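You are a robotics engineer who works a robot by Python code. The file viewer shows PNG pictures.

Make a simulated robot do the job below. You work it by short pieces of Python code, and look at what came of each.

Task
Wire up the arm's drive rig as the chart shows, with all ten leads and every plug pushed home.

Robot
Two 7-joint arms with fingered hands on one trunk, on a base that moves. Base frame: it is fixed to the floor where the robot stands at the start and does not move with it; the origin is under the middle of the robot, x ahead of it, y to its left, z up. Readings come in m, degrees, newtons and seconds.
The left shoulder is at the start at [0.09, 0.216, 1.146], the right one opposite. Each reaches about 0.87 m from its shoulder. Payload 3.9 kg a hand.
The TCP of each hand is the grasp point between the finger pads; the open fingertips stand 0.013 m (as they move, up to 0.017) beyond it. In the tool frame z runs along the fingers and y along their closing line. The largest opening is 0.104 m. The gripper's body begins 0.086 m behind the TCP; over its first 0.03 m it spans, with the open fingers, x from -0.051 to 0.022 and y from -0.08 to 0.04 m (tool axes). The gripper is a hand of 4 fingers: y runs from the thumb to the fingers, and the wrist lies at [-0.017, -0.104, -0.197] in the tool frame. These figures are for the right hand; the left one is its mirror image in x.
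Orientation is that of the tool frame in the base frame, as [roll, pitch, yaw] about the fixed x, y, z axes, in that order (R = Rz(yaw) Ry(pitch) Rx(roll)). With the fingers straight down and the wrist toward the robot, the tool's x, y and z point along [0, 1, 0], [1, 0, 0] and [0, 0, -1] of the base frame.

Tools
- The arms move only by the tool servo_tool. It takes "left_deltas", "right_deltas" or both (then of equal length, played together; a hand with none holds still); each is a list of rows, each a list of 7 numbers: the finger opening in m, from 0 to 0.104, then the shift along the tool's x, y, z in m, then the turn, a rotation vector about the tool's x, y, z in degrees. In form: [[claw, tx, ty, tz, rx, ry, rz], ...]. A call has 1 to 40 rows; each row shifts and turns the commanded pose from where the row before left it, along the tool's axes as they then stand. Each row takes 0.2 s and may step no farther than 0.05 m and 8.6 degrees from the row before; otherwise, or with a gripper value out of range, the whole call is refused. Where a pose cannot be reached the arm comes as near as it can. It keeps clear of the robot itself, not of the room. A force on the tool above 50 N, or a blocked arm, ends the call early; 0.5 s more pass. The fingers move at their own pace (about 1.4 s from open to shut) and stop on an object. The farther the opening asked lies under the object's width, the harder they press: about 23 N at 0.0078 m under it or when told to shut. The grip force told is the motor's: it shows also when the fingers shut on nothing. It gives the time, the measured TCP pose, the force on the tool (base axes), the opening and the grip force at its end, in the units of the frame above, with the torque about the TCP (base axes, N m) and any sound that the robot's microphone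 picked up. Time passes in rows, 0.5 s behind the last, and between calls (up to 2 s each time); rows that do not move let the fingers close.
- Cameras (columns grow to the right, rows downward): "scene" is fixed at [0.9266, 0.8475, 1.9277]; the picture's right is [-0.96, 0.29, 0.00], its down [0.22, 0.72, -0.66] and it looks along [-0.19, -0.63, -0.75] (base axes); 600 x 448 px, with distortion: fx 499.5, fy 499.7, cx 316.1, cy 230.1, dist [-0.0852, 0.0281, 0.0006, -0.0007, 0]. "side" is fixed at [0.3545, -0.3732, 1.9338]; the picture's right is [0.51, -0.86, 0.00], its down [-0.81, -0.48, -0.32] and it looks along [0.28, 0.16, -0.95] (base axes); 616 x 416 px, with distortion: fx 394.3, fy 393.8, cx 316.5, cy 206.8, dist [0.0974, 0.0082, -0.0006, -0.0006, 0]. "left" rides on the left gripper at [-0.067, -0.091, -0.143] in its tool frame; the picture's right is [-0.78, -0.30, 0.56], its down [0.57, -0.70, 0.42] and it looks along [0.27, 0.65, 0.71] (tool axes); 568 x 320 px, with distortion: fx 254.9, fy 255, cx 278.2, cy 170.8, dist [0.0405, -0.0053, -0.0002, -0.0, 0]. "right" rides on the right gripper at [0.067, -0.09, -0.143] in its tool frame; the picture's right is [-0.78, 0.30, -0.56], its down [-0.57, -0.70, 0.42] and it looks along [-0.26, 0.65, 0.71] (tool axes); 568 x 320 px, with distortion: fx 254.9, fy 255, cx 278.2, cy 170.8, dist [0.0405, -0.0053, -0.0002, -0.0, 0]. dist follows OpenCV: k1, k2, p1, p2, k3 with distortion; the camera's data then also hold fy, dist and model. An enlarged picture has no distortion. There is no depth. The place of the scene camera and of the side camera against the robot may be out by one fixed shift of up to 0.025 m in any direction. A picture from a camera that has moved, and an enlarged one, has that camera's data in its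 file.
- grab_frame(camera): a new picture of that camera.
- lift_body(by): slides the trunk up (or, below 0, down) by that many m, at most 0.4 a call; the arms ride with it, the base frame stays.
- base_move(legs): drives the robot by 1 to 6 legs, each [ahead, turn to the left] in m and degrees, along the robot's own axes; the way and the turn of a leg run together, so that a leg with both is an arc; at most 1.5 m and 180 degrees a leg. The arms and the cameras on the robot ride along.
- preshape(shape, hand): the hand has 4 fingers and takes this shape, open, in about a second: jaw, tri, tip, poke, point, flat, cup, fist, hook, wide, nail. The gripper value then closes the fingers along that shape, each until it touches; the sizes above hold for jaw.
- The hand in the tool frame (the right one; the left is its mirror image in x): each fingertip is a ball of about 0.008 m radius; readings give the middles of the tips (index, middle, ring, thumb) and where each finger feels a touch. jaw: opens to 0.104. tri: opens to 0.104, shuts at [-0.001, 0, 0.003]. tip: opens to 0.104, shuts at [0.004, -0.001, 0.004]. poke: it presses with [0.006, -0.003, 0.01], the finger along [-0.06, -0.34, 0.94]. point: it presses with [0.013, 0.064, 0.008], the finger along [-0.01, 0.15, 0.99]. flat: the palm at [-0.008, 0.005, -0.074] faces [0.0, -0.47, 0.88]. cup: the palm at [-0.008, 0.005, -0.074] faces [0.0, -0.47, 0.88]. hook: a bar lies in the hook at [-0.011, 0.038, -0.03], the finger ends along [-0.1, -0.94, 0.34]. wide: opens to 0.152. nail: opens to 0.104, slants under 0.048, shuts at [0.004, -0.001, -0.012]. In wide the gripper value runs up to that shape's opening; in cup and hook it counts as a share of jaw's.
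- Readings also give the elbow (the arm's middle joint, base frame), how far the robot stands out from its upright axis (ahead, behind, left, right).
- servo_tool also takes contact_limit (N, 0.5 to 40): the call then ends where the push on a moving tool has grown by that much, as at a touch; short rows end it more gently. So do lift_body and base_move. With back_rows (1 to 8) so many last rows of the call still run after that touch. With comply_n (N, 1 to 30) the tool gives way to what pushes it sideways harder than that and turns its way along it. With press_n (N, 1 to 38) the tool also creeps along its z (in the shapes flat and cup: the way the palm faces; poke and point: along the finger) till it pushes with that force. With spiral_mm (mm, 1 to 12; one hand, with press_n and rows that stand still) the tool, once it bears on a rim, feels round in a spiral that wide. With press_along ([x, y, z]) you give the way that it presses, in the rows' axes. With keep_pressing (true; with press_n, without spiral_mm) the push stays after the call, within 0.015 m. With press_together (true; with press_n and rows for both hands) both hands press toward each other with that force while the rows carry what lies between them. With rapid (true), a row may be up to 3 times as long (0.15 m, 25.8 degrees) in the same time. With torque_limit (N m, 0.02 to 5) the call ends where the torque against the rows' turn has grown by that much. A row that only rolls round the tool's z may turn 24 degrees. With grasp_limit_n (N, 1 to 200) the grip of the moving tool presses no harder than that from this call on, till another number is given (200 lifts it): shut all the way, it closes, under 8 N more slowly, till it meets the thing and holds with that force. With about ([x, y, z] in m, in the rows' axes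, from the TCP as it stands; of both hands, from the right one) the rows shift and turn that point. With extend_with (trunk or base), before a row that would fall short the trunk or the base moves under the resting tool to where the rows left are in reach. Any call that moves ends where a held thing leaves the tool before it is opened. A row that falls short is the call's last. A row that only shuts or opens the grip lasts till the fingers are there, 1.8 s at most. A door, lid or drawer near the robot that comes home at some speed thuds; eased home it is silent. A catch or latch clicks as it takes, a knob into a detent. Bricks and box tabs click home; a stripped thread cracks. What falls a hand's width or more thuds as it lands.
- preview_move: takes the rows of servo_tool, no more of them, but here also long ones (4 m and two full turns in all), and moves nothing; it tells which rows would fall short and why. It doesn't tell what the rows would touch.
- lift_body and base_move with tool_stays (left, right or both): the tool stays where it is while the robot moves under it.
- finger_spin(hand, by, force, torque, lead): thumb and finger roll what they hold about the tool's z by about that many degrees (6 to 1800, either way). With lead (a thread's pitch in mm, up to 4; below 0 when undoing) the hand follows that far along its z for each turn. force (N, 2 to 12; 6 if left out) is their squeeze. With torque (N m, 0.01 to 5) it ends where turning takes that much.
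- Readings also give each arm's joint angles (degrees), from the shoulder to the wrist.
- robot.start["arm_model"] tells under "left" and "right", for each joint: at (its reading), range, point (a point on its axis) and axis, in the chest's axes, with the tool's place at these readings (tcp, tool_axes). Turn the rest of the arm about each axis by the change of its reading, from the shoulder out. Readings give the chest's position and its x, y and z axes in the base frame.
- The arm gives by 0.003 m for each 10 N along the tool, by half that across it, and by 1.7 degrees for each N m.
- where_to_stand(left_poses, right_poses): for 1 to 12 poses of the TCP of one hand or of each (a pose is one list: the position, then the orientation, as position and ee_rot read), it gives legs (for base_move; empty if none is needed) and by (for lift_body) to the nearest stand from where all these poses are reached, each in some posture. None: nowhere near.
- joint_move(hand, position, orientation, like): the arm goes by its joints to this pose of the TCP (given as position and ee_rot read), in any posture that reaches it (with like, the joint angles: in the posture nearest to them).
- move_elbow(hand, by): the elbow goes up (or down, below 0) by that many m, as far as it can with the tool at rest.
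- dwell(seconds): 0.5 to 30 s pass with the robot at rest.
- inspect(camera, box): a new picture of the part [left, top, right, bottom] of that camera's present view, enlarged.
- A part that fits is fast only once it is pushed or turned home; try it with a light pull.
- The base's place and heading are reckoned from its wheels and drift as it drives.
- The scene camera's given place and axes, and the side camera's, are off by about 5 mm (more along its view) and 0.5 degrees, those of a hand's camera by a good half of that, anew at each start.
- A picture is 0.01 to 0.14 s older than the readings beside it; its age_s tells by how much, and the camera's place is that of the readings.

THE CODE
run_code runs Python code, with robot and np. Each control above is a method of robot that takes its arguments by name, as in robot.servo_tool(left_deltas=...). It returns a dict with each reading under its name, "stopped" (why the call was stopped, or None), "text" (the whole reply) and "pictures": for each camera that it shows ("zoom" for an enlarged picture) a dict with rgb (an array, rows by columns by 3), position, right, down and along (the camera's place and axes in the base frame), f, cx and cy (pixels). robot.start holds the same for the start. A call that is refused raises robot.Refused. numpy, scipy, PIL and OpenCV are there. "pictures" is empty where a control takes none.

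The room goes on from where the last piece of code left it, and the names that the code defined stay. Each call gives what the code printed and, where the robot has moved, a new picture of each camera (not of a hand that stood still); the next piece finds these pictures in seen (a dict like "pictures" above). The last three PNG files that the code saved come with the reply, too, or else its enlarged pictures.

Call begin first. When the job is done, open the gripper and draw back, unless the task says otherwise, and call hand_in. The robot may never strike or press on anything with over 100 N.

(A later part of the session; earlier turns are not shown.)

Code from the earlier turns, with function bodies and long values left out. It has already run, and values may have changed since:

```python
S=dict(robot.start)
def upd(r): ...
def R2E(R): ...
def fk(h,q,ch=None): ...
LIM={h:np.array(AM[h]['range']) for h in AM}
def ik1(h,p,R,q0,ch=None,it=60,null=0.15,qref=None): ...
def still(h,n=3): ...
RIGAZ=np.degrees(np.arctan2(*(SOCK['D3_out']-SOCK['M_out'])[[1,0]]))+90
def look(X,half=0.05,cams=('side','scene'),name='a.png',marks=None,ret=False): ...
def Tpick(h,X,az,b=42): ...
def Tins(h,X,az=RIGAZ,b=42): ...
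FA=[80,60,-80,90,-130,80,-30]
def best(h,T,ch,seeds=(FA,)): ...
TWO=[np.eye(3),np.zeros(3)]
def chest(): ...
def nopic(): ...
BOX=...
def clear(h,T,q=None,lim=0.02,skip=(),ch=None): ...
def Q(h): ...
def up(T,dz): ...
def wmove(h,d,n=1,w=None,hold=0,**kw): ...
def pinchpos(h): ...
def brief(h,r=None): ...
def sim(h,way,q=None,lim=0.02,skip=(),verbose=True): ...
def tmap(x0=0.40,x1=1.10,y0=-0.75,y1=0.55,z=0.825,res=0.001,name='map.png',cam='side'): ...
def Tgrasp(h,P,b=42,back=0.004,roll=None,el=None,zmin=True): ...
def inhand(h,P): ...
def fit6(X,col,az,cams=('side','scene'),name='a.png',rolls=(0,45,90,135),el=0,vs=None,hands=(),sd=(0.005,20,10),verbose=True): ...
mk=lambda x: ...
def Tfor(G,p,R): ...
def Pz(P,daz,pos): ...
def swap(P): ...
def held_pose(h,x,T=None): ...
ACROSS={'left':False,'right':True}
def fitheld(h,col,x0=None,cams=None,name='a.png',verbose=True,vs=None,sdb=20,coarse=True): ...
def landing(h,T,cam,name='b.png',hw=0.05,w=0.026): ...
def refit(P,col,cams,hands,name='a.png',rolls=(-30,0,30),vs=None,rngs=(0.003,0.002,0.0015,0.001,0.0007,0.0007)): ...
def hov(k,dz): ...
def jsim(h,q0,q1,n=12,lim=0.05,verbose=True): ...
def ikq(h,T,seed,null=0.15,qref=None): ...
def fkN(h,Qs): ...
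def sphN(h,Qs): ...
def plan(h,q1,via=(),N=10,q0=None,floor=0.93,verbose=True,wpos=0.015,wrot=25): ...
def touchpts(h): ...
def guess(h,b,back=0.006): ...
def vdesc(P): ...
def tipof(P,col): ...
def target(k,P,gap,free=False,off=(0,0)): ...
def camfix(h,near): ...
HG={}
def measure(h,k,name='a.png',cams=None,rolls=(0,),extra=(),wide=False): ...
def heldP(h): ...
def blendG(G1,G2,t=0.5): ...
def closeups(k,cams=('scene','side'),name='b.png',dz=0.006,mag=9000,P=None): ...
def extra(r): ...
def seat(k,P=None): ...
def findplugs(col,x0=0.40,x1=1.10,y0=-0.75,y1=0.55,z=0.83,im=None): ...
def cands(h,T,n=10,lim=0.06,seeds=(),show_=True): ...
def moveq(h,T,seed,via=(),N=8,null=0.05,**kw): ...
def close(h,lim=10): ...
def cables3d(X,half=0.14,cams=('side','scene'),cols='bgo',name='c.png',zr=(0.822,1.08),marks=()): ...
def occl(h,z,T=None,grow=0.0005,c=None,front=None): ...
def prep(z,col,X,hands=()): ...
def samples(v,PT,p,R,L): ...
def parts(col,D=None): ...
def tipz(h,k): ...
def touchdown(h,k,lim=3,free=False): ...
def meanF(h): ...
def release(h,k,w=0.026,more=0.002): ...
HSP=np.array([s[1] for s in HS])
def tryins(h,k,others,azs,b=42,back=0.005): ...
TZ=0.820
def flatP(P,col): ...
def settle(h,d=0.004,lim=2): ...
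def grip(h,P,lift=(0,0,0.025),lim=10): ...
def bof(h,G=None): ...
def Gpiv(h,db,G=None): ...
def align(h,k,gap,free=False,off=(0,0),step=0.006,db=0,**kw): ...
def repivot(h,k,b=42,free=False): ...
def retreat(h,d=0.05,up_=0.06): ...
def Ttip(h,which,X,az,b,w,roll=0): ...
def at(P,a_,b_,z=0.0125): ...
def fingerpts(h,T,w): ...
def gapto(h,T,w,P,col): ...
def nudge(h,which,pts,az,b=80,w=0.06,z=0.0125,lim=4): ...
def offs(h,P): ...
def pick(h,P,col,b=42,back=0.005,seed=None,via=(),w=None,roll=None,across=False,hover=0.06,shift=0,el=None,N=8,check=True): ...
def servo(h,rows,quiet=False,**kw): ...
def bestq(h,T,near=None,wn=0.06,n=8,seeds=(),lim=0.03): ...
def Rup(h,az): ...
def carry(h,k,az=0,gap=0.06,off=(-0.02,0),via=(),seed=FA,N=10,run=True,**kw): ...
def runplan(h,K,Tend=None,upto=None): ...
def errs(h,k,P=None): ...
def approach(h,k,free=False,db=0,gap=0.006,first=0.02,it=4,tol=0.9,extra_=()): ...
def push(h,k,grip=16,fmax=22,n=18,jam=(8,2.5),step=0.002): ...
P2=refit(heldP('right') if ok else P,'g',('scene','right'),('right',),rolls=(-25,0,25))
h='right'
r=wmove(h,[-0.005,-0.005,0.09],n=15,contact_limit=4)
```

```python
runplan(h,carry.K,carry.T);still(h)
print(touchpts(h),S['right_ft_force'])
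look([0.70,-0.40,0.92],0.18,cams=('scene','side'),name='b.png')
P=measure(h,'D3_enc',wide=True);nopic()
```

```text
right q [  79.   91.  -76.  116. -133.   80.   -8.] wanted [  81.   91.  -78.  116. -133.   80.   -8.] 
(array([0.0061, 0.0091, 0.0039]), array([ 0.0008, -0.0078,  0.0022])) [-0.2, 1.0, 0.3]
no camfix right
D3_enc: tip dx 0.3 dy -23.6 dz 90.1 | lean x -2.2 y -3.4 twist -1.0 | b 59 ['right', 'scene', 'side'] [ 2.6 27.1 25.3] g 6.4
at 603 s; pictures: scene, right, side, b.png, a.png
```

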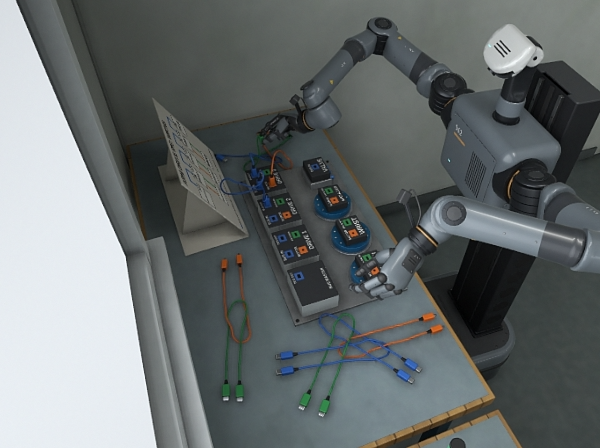

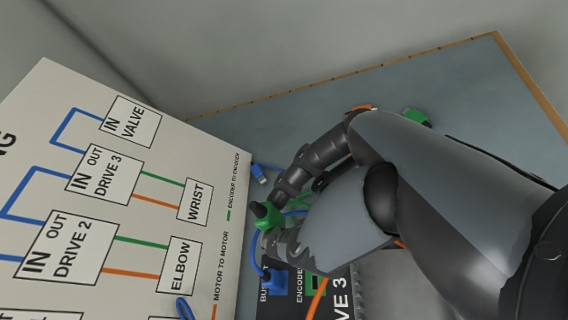

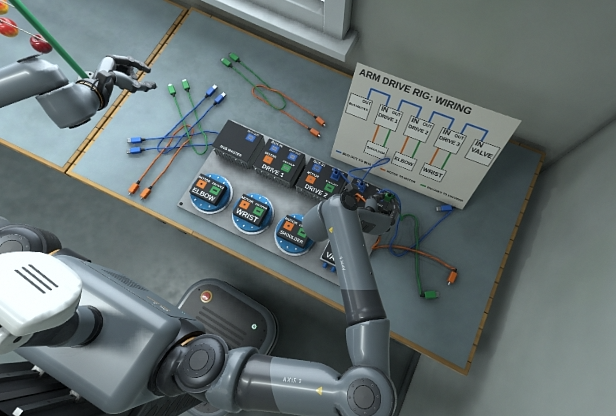

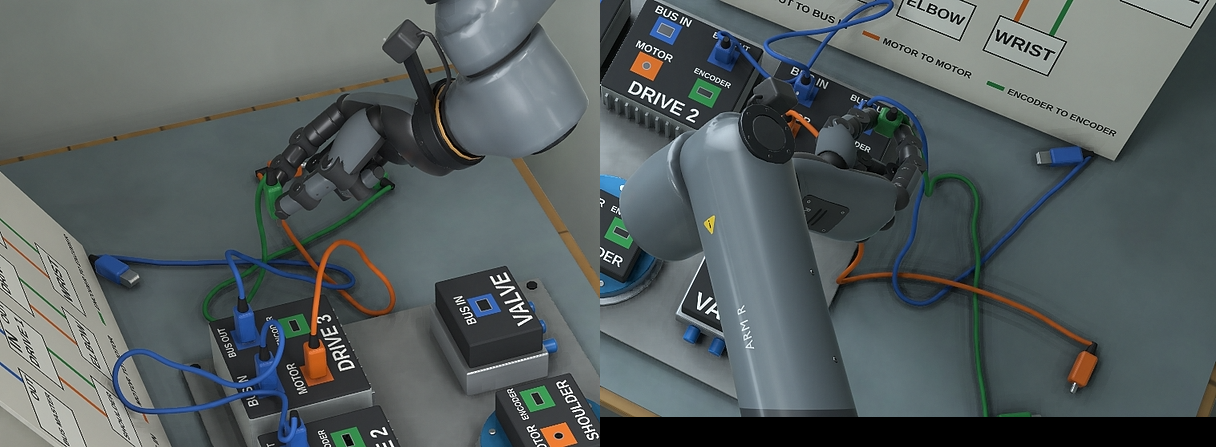

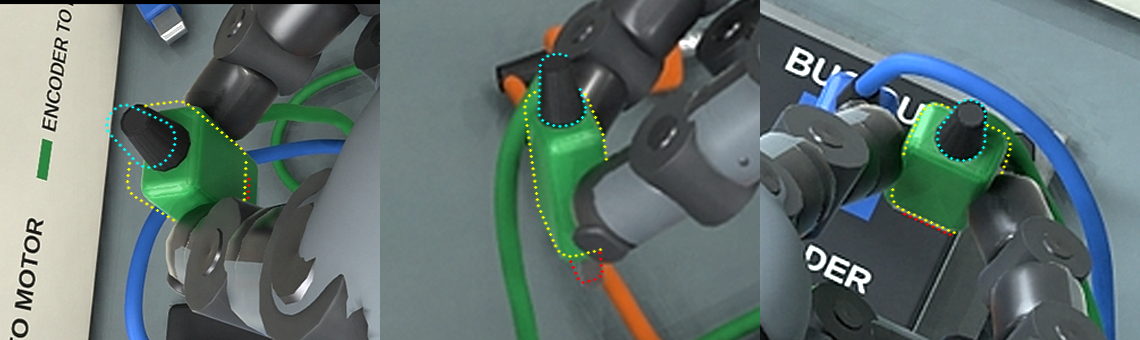

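```python
k='D3_enc'
for db in(0,7,14):
    G=Gpiv(h,-db) if db else HG[h]
    T=Tfor(G,*target(k,heldP(h),-0.009));print(db,clear(h,T,None,0.012,skip=(k,)))
r=align(h,k,0.04,step=0.006,db=5,contact_limit=3.5);brief(h,r)
P=measure(h,k);look([0.70,-0.36,0.92],0.12,cams=('scene','side'),name='b.png');nopic()
```

```text
0 [('drives', 'itip', 5)]
7 [('drives', 'itip', 5)]
14 [('drives', 'itip', 5)]
right p=[0.7213, -0.3218, 0.9441] F=[-0.3, -0.4, 0.2] w=0.016 g=7.3 q=[75, 86, -77, 114, -133, 79, -5] | right_touch: [[0.0055, 0.0093, 0.0037], -, -, [0.0006, -0.0083, 0.0021]]
no camfix right
D3_enc: tip dx -0.2 dy 2.1 dz 39.6 | lean x -5.1 y 2.7 twist -0.7 | b 58 ['right', 'scene', 'side'] [25.3 24.5 15.8] g 7.3
at 606 s; pictures: scene, right, side, a.png, b.png
```

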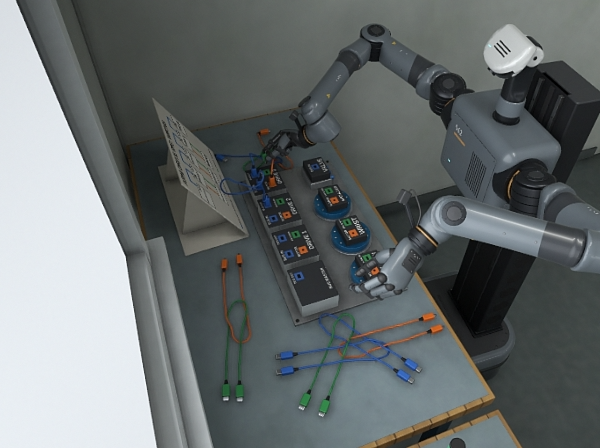

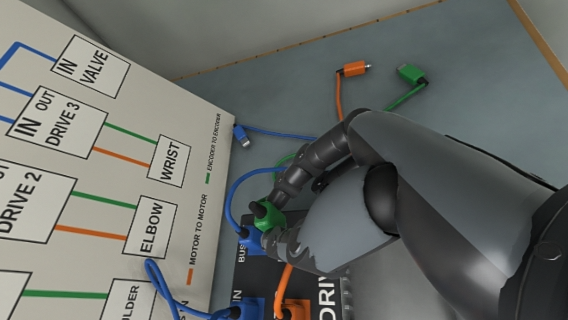

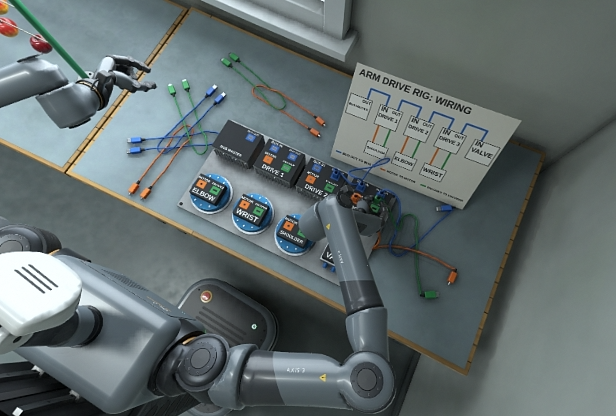

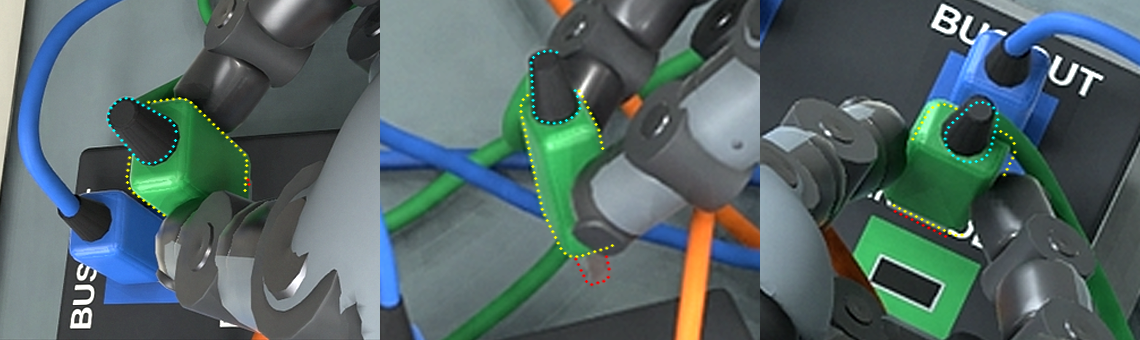

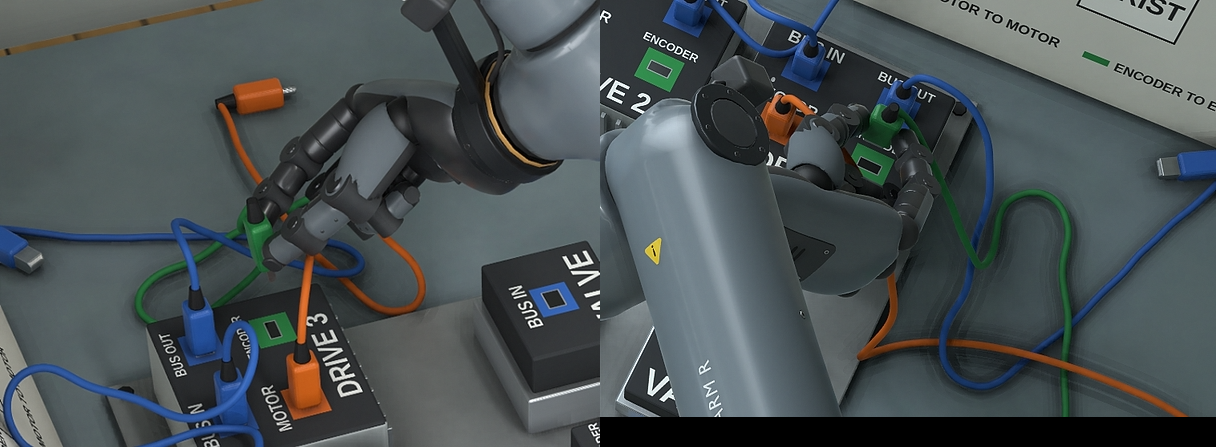

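```python
ok=approach(h,k,db=4)
print(ok,S['right_ft_force'],meanF(h))
closeups(k);nopic()
```

```text
no camfix right
D3_enc: tip dx -0.6 dy 0.4 dz 19.2 | lean x -5.6 y 0.5 twist -0.0 | b 60 ['right', 'scene', 'side'] [29.5 26.6 10.3] g 7.3
no camfix right
D3_enc: tip dx -0.0 dy 0.1 dz 5.2 | lean x -4.3 y 0.3 twist -0.4 | b 60 ['right', 'scene', 'side'] [27.9 18.3  0.1] g 7.7
True [-0.8, -0.7, 1.4] [ 0.14 -0.08  0.15]
at 609 s; pictures: scene, right, side, a.png, b.png
```

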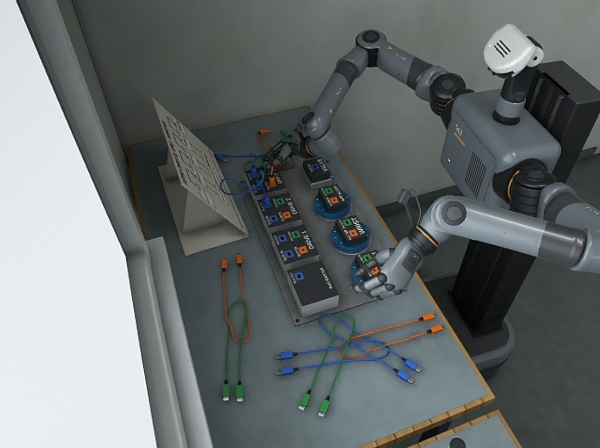

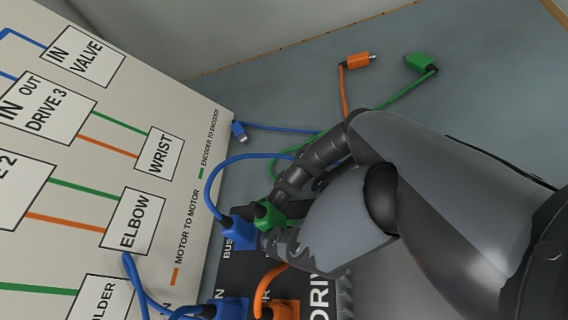

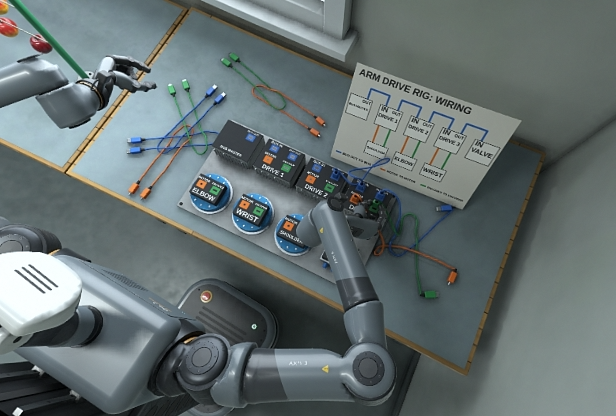

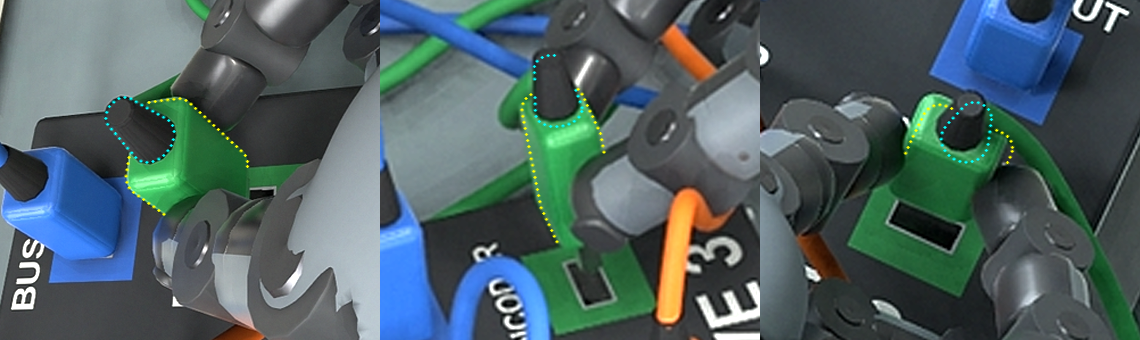

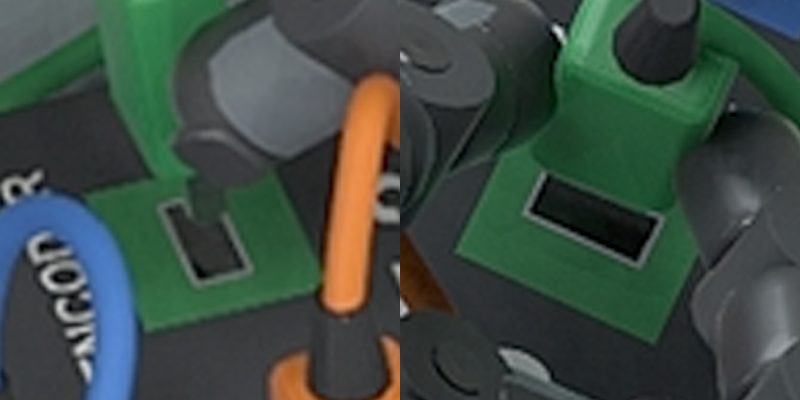

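```python
touchdown(h,k);closeups(k);nopic()
```

```text
touch: tip z -3.0 [-0.4, 1.6, 2.5] stopped
at 612 s; pictures: scene, right, side, b.png
```

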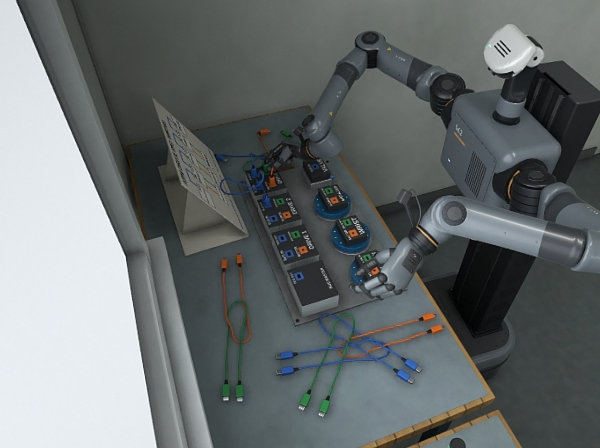

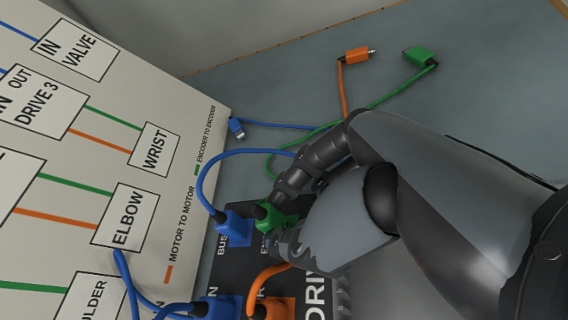

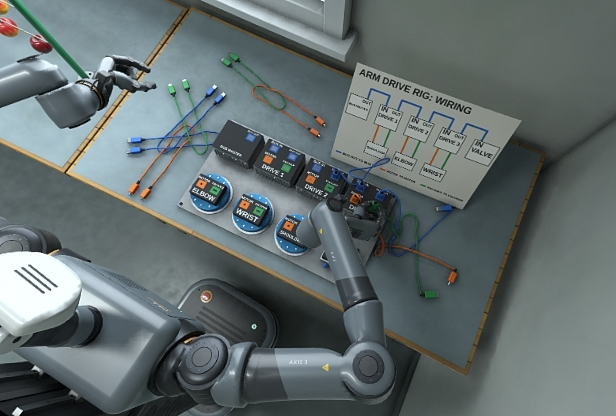

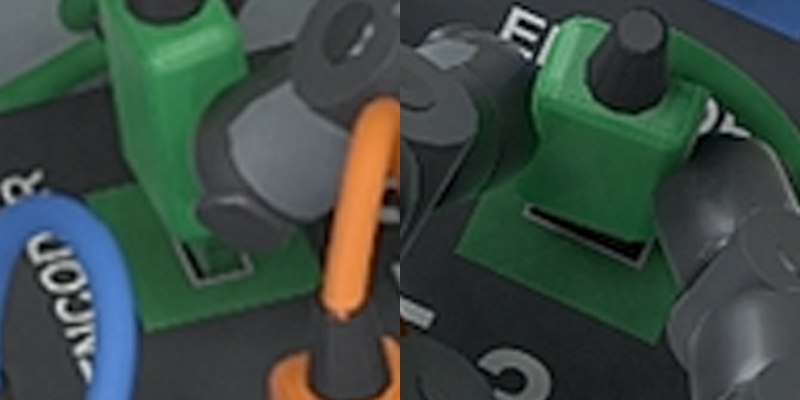

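```python
ok=push(h,k);print(ok);closeups(k);nopic()
```

```text
right p=[0.7191, -0.3218, 0.8933] F=[-2.7, -2.4, 13.5] w=0.0142 g=15.9 q=[70, 81, -80, 114, -146, 79, 3] | right_touch: [[0.0064, 0.0082, 0.0044], -, -, [0.0008, -0.0097, 0.002]] | heard: snap
push 4.5mm/4.4N 5.4mm/6.0N 6.2mm/9.9N 7.5mm/9.8N 7.3mm/12.4N 10.0mm/13.6N 8.7mm/15.4N 14.3mm/13.5N heard: snap F [-2.74 -2.26 13.53] g 15.9 
True
at 621 s; pictures: scene, right, side, b.png
```

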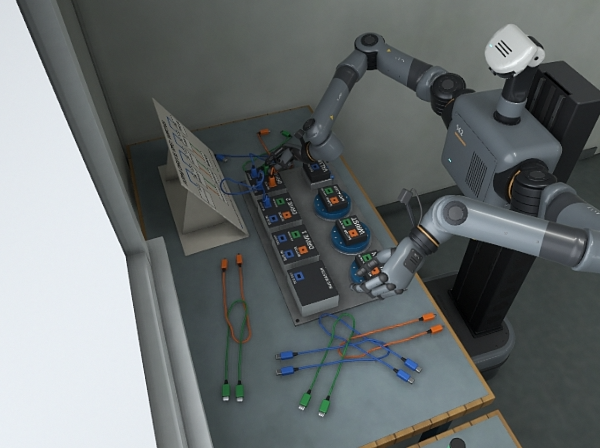

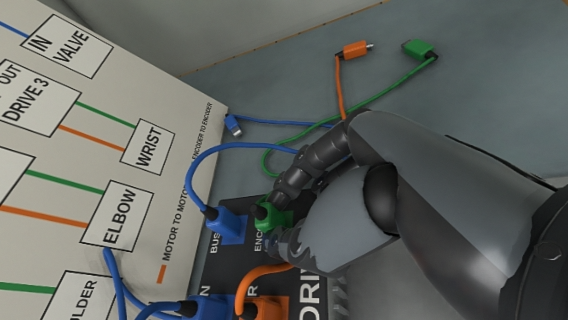

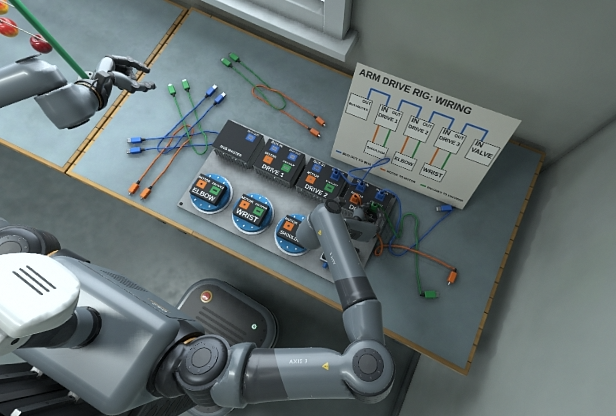

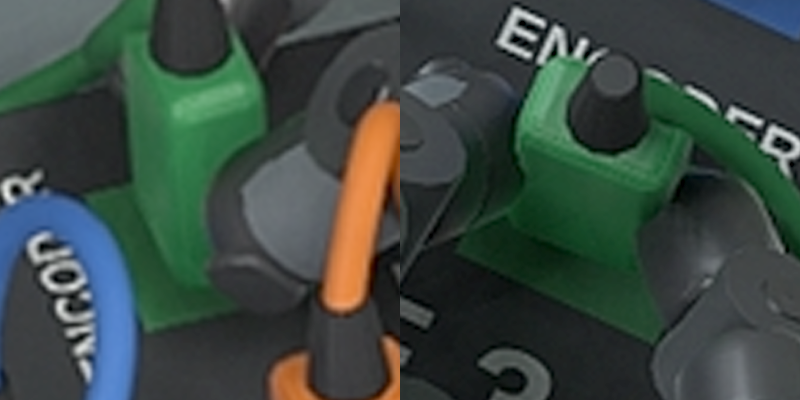

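```python
release(h,k,w=0.026,more=0.001)
r=retreat(h,0.04,0.10);brief(h,r)
closeups(k)
moveq(h,Tpick('right',[0.50,-0.42,1.08],-70,80),FA,N=6)
tmap(0.42,1.0,-0.75,0.2,name='map.png');look([0.66,-0.45,0.88],0.2,cams=('scene',),name='a.png');nopic()
```

```text
home F [-2.21 -2.27 14.72] depth 14.6 
right p=[0.6861, -0.3233, 1.018] F=[1.2, -0.1, -0.3] w=0.0272 g=0.1 q=[78, 95, -71, 124, -130, 84, -9]
IK err 0.0703
plan cost 5.1 dev mm 1 zdev 7 margin 0 step 31.0 other 0.429 {}
HALT knot 6 wanted [ 115.  144.  -96.  125.  -83.   69. -172.]
right p=[0.5039, -0.4212, 1.0837] F=[0.0, 0.4, 0.2] w=0.0272 g=0.1 q=[-66, 77, 87, 140, 90, -69, 20]
at 645 s; pictures: scene, right, side, b.png, map.png, a.png
```

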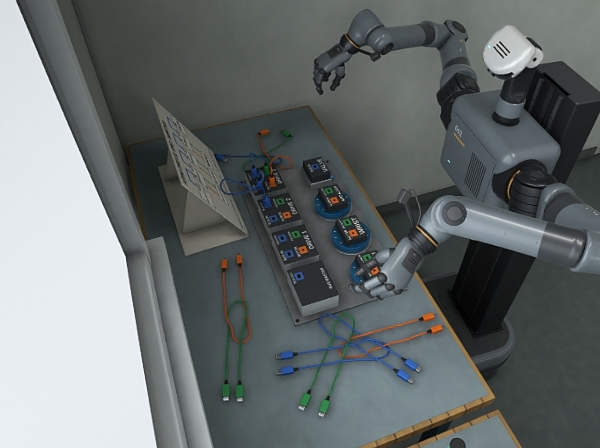

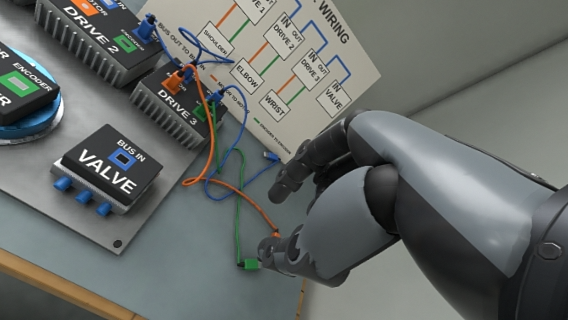

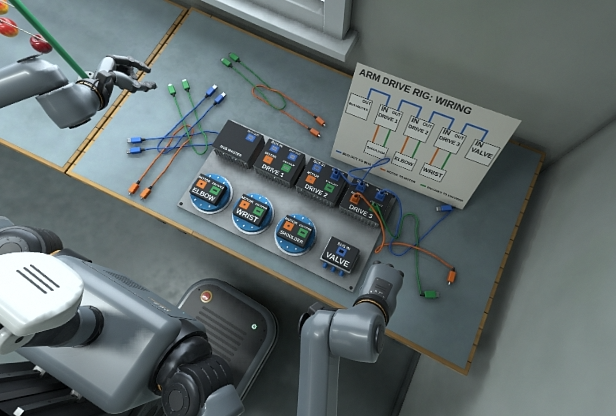

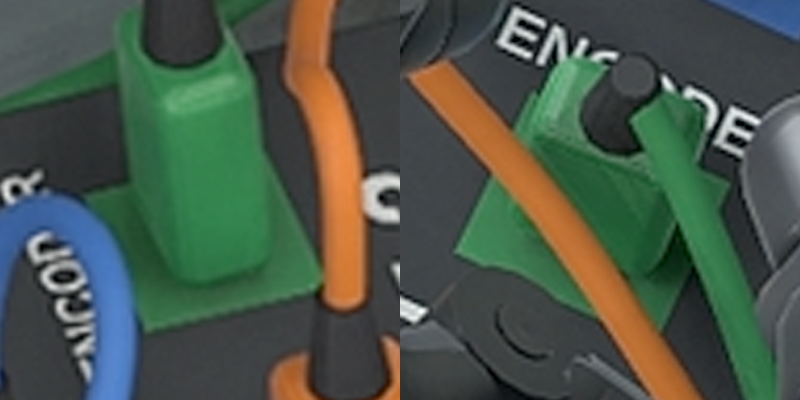

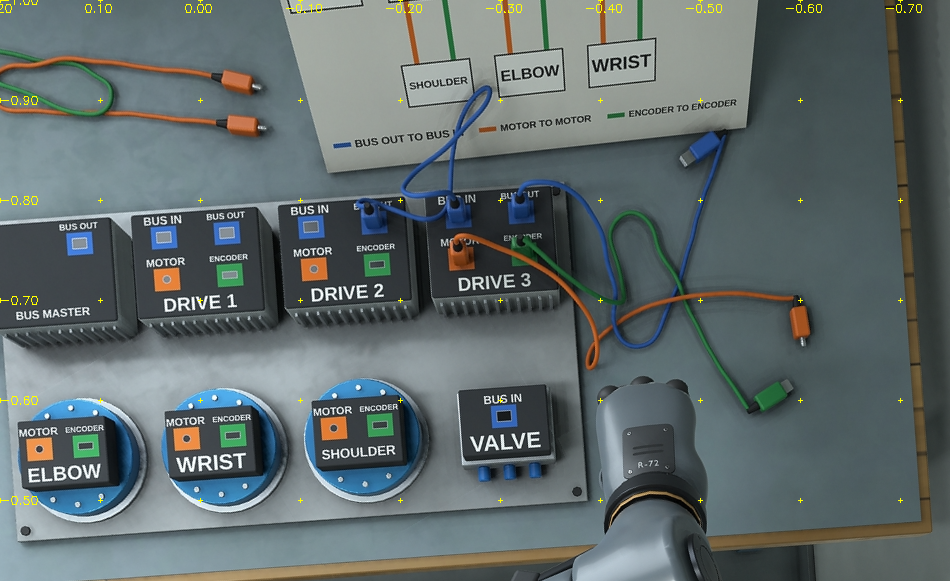

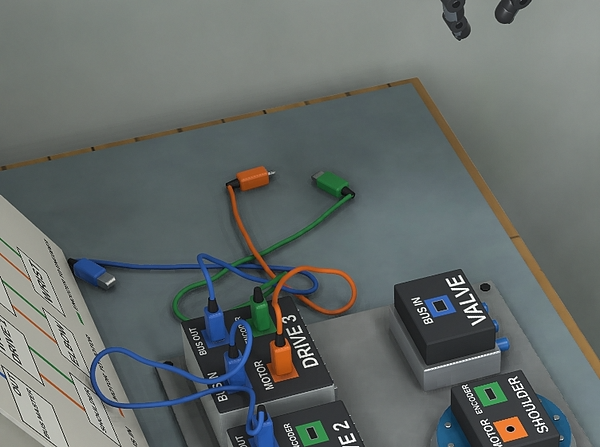

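```python
def moveq(h,T,seed,via=(),N=8,null=0.05,**kw):
    q,e=ik1(h,T[0],T[1],seed,null=null)
    if e>0.002:raise RuntimeError('IK err %.4f'%e)
    K=plan(h,q,via,N=N,**kw);return runplan(h,K,T)
print(HSP)
for b in(30,42,55):
    for back in(0.003,0.008):
        print(b,back,end=' ');tryins('right','WR_enc',['WR_mot'],[0],b=b,back=back)
print(LIM['right'])
```

```text
[[ 0.0086  0.018   0.0043]
 [ 0.009   0.0245 -0.0115]
 [ 0.011   0.032  -0.034 ]
 [ 0.011   0.028  -0.057 ]
 [ 0.011   0.022  -0.08  ]
 [ 0.     -0.02    0.0024]
 [ 0.     -0.0275 -0.017 ]
 [ 0.002  -0.036  -0.049 ]
 [ 0.003  -0.035  -0.08  ]
 [-0.011  -0.004  -0.046 ]
 [-0.011   0.004  -0.032 ]
 [-0.011   0.026  -0.033 ]
 [-0.031   0.003  -0.039 ]
 [-0.031   0.024  -0.036 ]
 [-0.033   0.022  -0.06  ]
 [-0.035   0.02   -0.085 ]
 [-0.015  -0.01   -0.11  ]
 [-0.017  -0.07   -0.155 ]
 [-0.017  -0.104  -0.197 ]
 [ 0.069  -0.096  -0.15  ]]
30 0.003 right WR_enc 0 [('p:WR_mot', 'tIP', 1), ('r:WR_mot', 'tIP', 4)]
30 0.008 right WR_enc 0 [('p:WR_mot', 'tIP', 5), ('r:WR_mot', 'tIP', 4)]
42 0.003 right WR_enc 0 [('p:WR_mot', 'tIP', 1), ('r:WR_mot', 'tIP', 5)]
42 0.008 right WR_enc 0 [('p:WR_mot', 'tIP', 4), ('r:WR_mot', 'tIP', 5)]
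55 0.003 right WR_enc 0 [('p:WR_mot', 'tIP', 1), ('r:WR_mot', 'tIP', 7)]
55 0.008 right WR_enc 0 [('p:WR_mot', 'tIP', 3), ('r:WR_mot', 'tIP', 7)]
[[ -66.  170.]
 [ -23.  147.]
 [-147.  147.]
 [   2.  144.]
 [-164.  164.]
 [-115.  115.]
 [-172.  172.]]
at 645 s; pictures: none, as the robot has not moved
```

```python
look([0.685,-0.45,0.83],0.075,cams=('side','scene','right'),name='b.png')
Po=fit6([0.677,-0.600,0.8275],'o',-173,name='a.png',rolls=(0,))
Pg=fit6([0.605,-0.572,0.826],'g',-60,name='c.png',rolls=(0,));nopic()
```

```text
o p=[ 0.6772 -0.5991  0.827 ] az=-170.5 el=0.1 roll=0.1 ['side', 'scene'] [53. 48.] coarse 1997 alts [(101, 0)]
g p=[ 0.6034 -0.5698  0.8257] az=-57.1 el=0.0 roll=1.9 ['side', 'scene'] [55.  46.6] coarse 1844 alts [(102, 2)]
at 645 s; pictures: b.png, a.png, c.png
```

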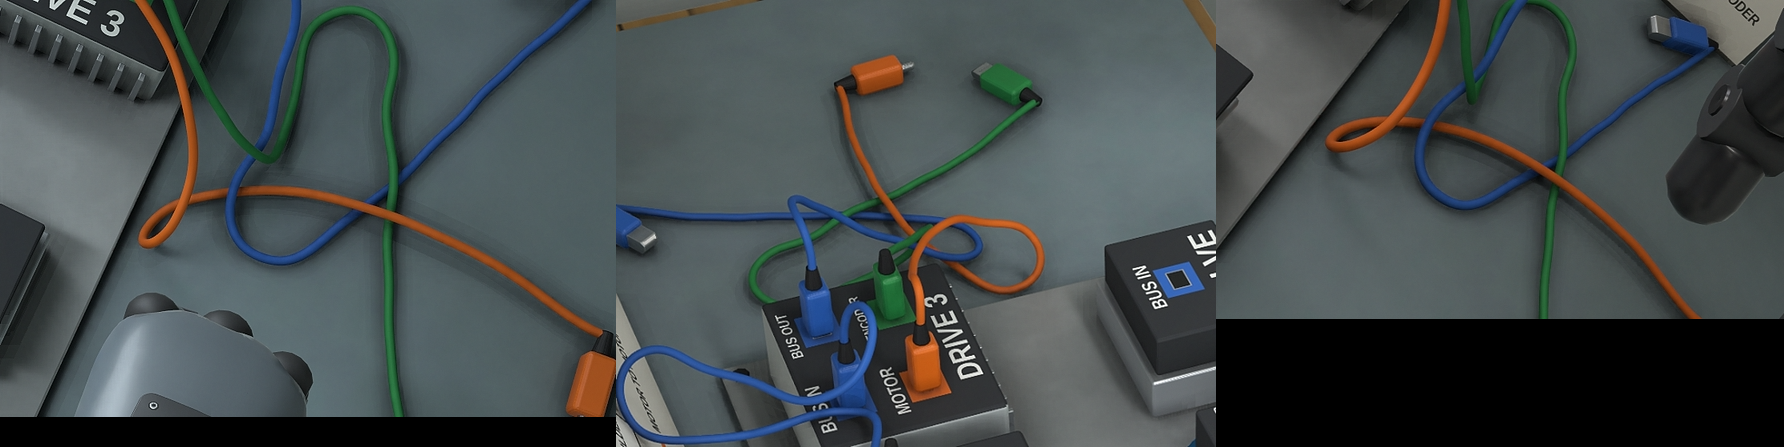

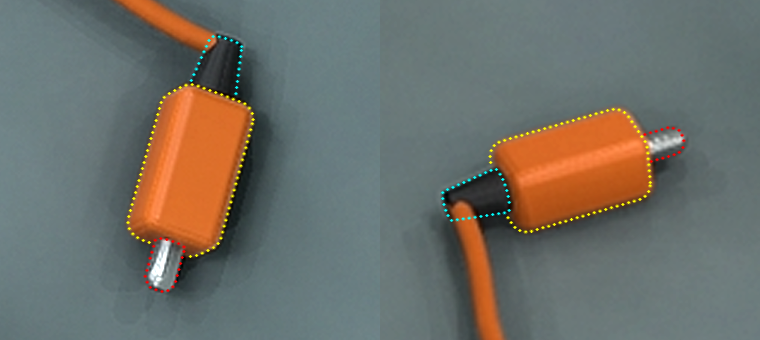

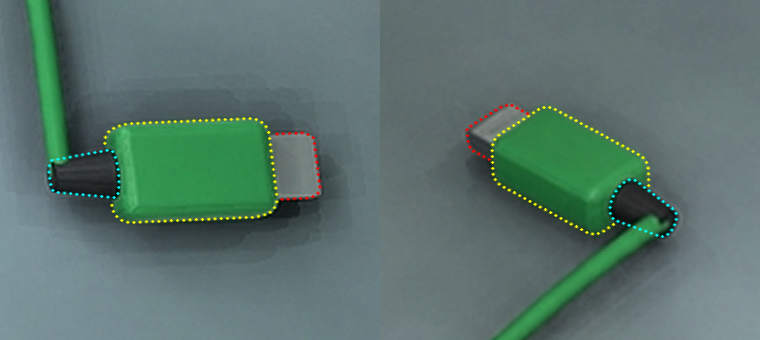

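```python
ACROSS[h]=False
for b in(48,55,62):
    T=Tgrasp(h,Po,b=b,back=0.005,roll=-2);print('pick b',b);cands(h,T,n=8,lim=0.03,seeds=[Q(h),[80,79,-101,81,-118,96,-93]])
for az in(0,-20):
    T=Tins(h,hov('WR_mot',0.02),RIGAZ+az,55);print('ins',az);cands(h,T,n=8,lim=0.03,seeds=[Q(h),FA])
T=Tins(h,hov('WR_enc',0.022),RIGAZ,45);print('ins enc');cands(h,T,n=8,lim=0.03,seeds=[Q(h),FA])
```

```text
pick b 48
pick b 55
pick b 62
[  73   44  -81    3 -126   89 -118] 1 elbow [ 0.46 -0.34  1.09] []
[  59   48  -59   33   38 -101   81] 14 elbow [ 0.43 -0.38  1.05] []
[ 60  33 -10  16 -14 -96  70] 14 elbow [ 0.46 -0.33  1.04] []
[  68   29   83    5 -109  -88   70] 3 elbow [ 0.46 -0.33  1.06] []
[ 67  31  29   3 -54 -89  71] 1 elbow [ 0.47 -0.32  1.07] []
ins 0
[ 125   13 -112  107  -93   90   51] 25 elbow [ 0.44 -0.12  1.28] [('WR', 'rPIP', 5)]
[ -10  -20  -57  106  -77 -103  145] 3 elbow [ 0.16 -0.1   0.85] [('WR', 'rPIP', 5)]
[-15 -20 -54 127  98  99 -56] 3 elbow [ 0.14 -0.1   0.86] [('WR', 'rPIP', 5)]
ins -20
[ 122    8 -113   93  -79   96   55] 19 elbow [ 0.44 -0.1   1.26] [('WR', 'rPIP', 6)]
[ 115   11 -108   93  -87  103   56] 12 elbow [ 0.46 -0.12  1.23] [('WR', 'rPIP', 6)]
ins enc
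[ 122   27 -112  114  -93   89   40] 26 elbow [ 0.45 -0.19  1.29] [('WR', 'itip', 14)]
[ 122   26 -112  114  -93   89   40] 26 elbow [ 0.45 -0.19  1.29] [('WR', 'itip', 14)]
[ -10  -23  -50  111  -75 -105  130] 0 elbow [ 0.16 -0.09  0.86] [('WR', 'itip', 14)]
at 645 s; pictures: none, as the robot has not moved
```

```python
Tn=Tpick('right',[0.56,-0.46,1.08],-85,80)
qs=cands(h,Tn,n=10,lim=0.04,seeds=[Q(h),[100,110,-90,110,-90,80,-130]])
qa=ik1(h,*Tn,[100,110,-90,110,-90,80,-130])[0]
for t in np.linspace(0,1,9):
    q=Q(h)*(1-t)+qa*t;T=fk(h,q);print(round(t,2),T[0].round(2),clear(h,T,q,0.06))
```

```text
[-20  81  46 130  70 -88  32] 14 elbow [ 0.16 -0.51  1.09] []
[  76  132  -68  113  -81   58 -167] 5 elbow [ 0.11 -0.47  1.25] []
[-19  80  45 130  69 -88  32] 14 elbow [ 0.16 -0.51  1.09] []
[ 55 140 -51 134  95 -48  36] 7 elbow [ 0.1  -0.44  1.29] []
[  81   -5   64  116  -52 -110  -64] 5 elbow [ 0.48 -0.15  1.08] []
0.0 [ 0.5  -0.42  1.08] []
0.12 [ 0.6  -0.42  1.14] []
0.25 [ 0.67 -0.37  1.22] []
0.38 [ 0.69 -0.29  1.3 ] []
0.5 [ 0.67 -0.19  1.33] []
0.62 [ 0.64 -0.13  1.29] []
0.75 [ 0.63 -0.16  1.2 ] []
0.88 [ 0.62 -0.29  1.13] []
1.0 [ 0.56 -0.46  1.08] []
at 645 s; pictures: none, as the robot has not moved
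```

```python
K=np.array([Q(h)*(1-t)+qa*t for t in np.linspace(0,1,2)])
p=TWO[0].T@(Tn[0]-TWO[1]);R=TWO[0].T@Tn[1]
r=upd(robot.joint_move(hand=h,position=p.tolist(),orientation=R2E(R).tolist(),like=qa.tolist()));brief(h,r)
piv=Po[0][:2]-Po[1][:2,0]*0.027
pts=[piv+0.041*np.array([np.cos(np.radians(a)),np.sin(np.radians(a))]) for a in(-203,-180,-160,-140,-120,-105)]
print(np.round(pts,3))
Ts=[Ttip(h,1,[p[0],p[1],TZ+0.0125],-85,80,0.06) for p in pts]
sim(h,[up(Ts[0],0.05)]+Ts,lim=0.02)
```

```text
right p=[0.5636, -0.461, 1.0842] F=[0.4, 0.1, 0.2] w=0.0272 g=0.0 q=[71, 133, -65, 114, -80, 56, -167]
[[ 0.666 -0.579]
 [ 0.663 -0.595]
 [ 0.665 -0.609]
 [ 0.672 -0.621]
 [ 0.683 -0.63 ]
 [ 0.693 -0.634]]
sim margin 0 err 0.1782 q [  34   77  -38   46  -88   40 -172] {}
at 652 s; pictures: scene, right, side
```

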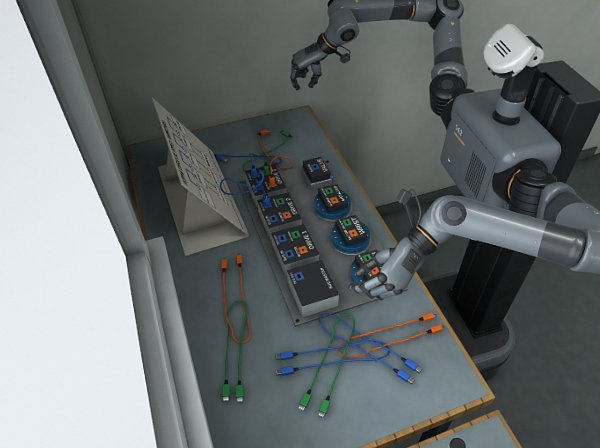

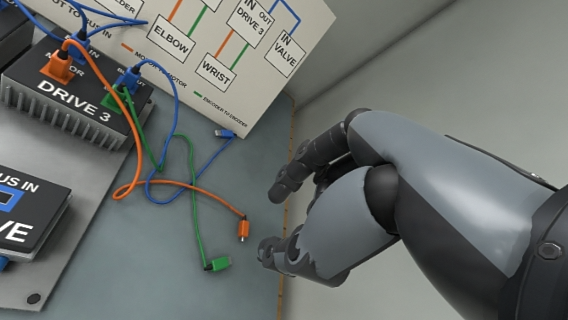

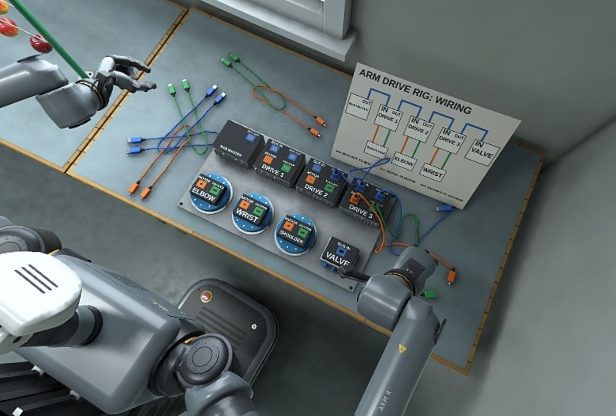

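```python
SA=[[80,79,-101,81,-118,96,-93],[90,90,-90,70,-90,80,-150],[110,60,-120,70,-80,90,-140]]
def scan(h,X,azs,bs,seeds,lim=0.02):
    for b in bs:
        for az in azs:
            T=Tpick(h,X,az,b);m,q=best(h,T,chest(),seeds)
            print(b,az,round(m),None if q is None else (q.round().astype(int).tolist(),clear(h,T,q,lim)))
scan(h,[0.70,-0.615,0.83],(-70,-90,-105,-120,-135,-150),(45,55,80),SA)
```

```text
45 -70 4 ([46, 96, -70, 88, -160, 27, -135], [])
45 -90 10 ([70, 89, -95, 85, -154, 49, -125], [])
45 -105 20 ([79, 80, -105, 76, -144, 60, -120], [])
45 -120 31 ([82, 70, -111, 63, -133, 69, -118], [])
45 -135 37 ([79, 59, -110, 44, -123, 77, -120], [])
45 -150 -99 None
55 -70 18 ([69, 97, -98, 79, -129, 14, -154], [])
55 -90 24 ([68, 91, -92, 81, -140, 39, -133], [])
55 -105 27 ([75, 85, -98, 76, -137, 53, -125], [])
55 -120 34 ([79, 76, -104, 66, -130, 64, -119], [])
55 -135 42 ([79, 67, -104, 51, -122, 73, -117], [])
55 -150 26 ([76, 54, -104, 28, -115, 80, -119], [])
80 -70 -99 None
80 -90 -99 None
80 -105 24 ([61, 91, -85, 67, -101, 36, -148], [])
80 -120 45 ([67, 88, -88, 66, -111, 47, -127], [])
80 -135 51 ([71, 83, -92, 62, -113, 58, -113], [])
80 -150 48 ([74, 76, -95, 54, -111, 67, -103], [])
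at 652 s; pictures: none, as the robot has not moved
```

```python
pts=[piv+0.041*np.array([np.cos(np.radians(a)),np.sin(np.radians(a))]) for a in(-205,-180,-160,-145,-130)]
moveq(h,up(Ttip(h,1,[pts[0][0],pts[0][1],TZ+0.0125],-120,80,0.06),0.06),[67,88,-88,66,-111,47,-127],N=4)
nudge(h,1,pts,-120,b=80,w=0.06)
r=wmove(h,[0,0,0.05],n=3)
X=findplugs('o',0.6,0.8,-0.72,-0.5);print(X)
Po=fit6([0.692,-0.62,0.8275],'o',-115,cams=('scene','side','right'),hands=(h,),name='a.png',rolls=(0,));nopic()
```

```text
plan cost 1.3 dev mm 1 zdev 4 margin 5 step 12.0 other 0.488 {}
right q [  64.   93.  -76.   73. -112.   56. -130.] wanted [  68.   93.  -80.   73. -111.   55. -130.] 
sim margin 35 err 0.0 q [  59   85  -78   57 -109   46 -137] {}
[]
o p=[ 0.6965 -0.6215  0.8275] az=-103.9 el=1.2 roll=0.1 ['scene', 'side', 'right'] [29.6  0.  13.2] coarse 1472 alts [(43, 0)]
at 666 s; pictures: scene, right, side, a.png
```

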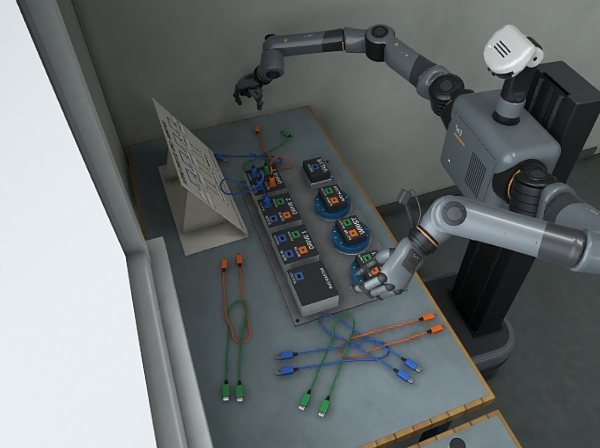

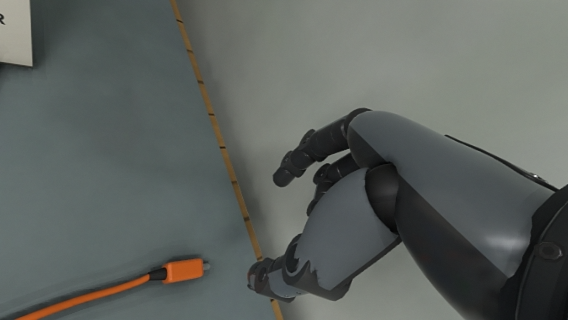

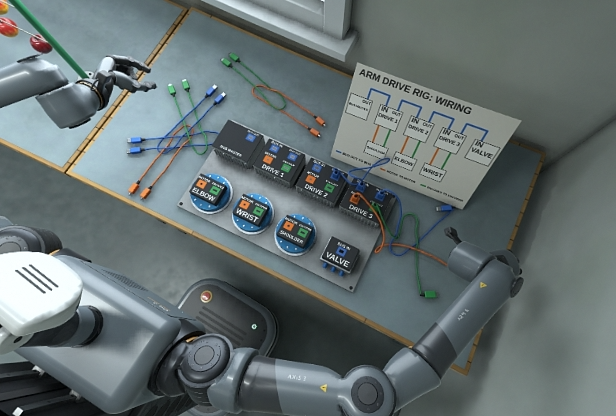

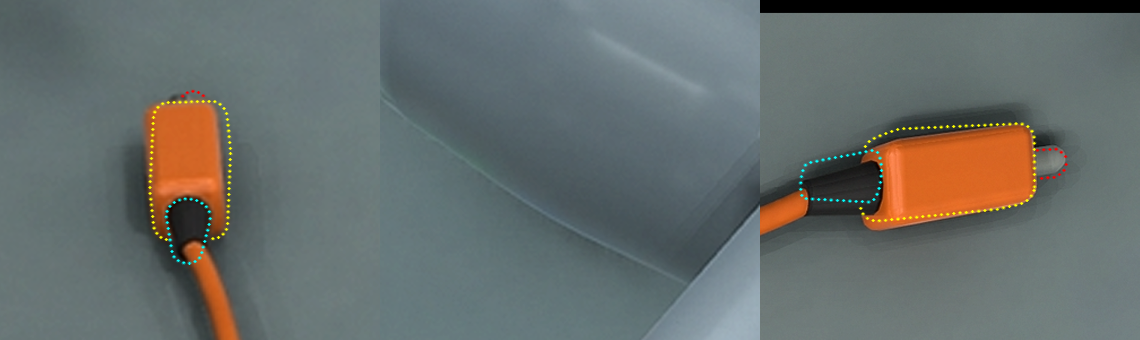

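```python
moveq(h,Tpick(h,[0.60,-0.50,1.02],-105,55),[85,100,-95,100,-130,60,-120],N=4)
Po=fit6([0.6965,-0.6215,0.8275],'o',-100,cams=('scene','side'),hands=(h,),name='a.png',rolls=(0,),sd=(0.003,10,3));nopic()
```

```text
plan cost 1.1 dev mm 1 zdev 4 margin 29 step 14.0 other 0.497 {}
right q [  76.  111.  -70.  115. -127.   83. -134.] wanted [  79.  111.  -73.  115. -127.   83. -135.] 
o p=[ 0.6976 -0.6223  0.8273] az=-99.4 el=0.4 roll=0.6 ['scene', 'side'] [40.1 55.2] coarse 1581 alts [(95, 1)]
at 671 s; pictures: scene, right, side, a.png
```

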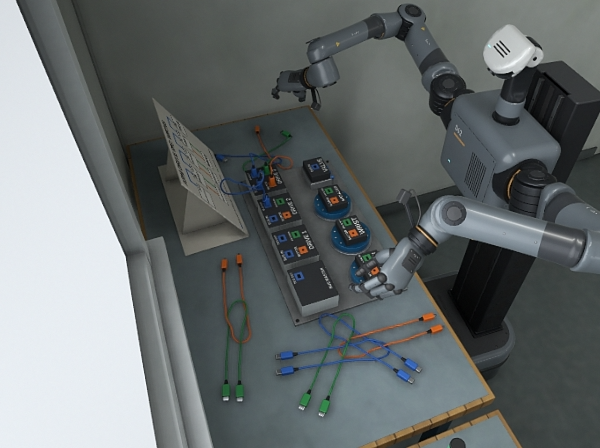

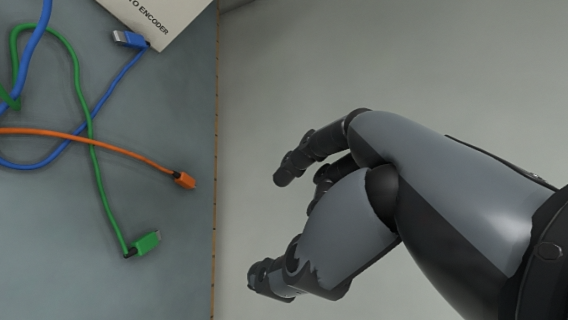

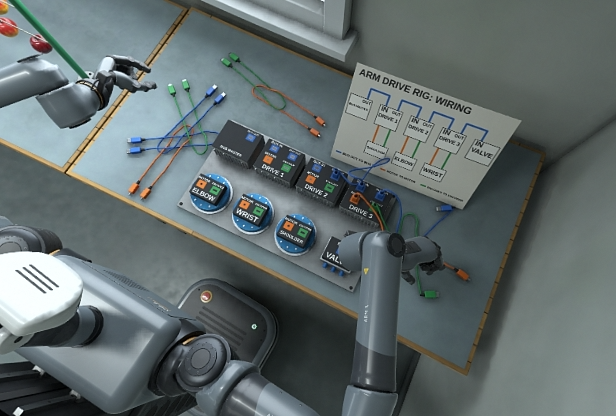

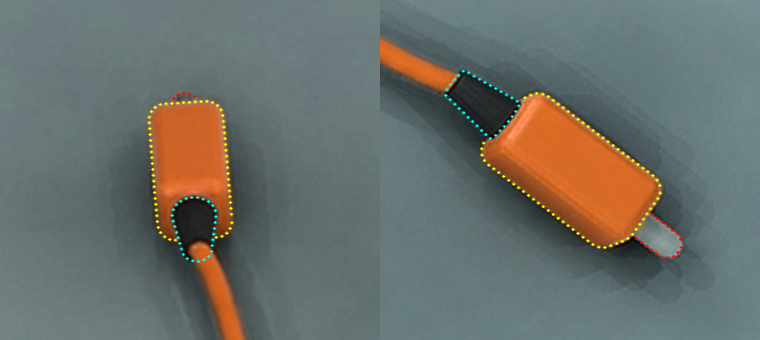

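```python
Po=flatP(Po,'o')
T=pick(h,Po,'o',b=48,back=0.005,seed=[76,83,-100,78,-143,57,-122],N=4)
look(Po[0],0.04,cams=('scene','right'),name='a.png');nopic()
```

```text
plan cost 0.6 dev mm 1 zdev 2 margin 25 step 9.0 other 0.495 {}
right q [  74.   91.  -90.   82. -140.   58. -136.] wanted [  77.   91.  -93.   83. -139.   57. -136.] 
at [-0.1 -0.   0.2] tips z [0.8308 0.8309]
tips z [0.8298 0.8291]
plug centre from pinch: ahead 3.9 left -0.3 up -2.2
at 681 s; pictures: scene, right, side, a.png
```

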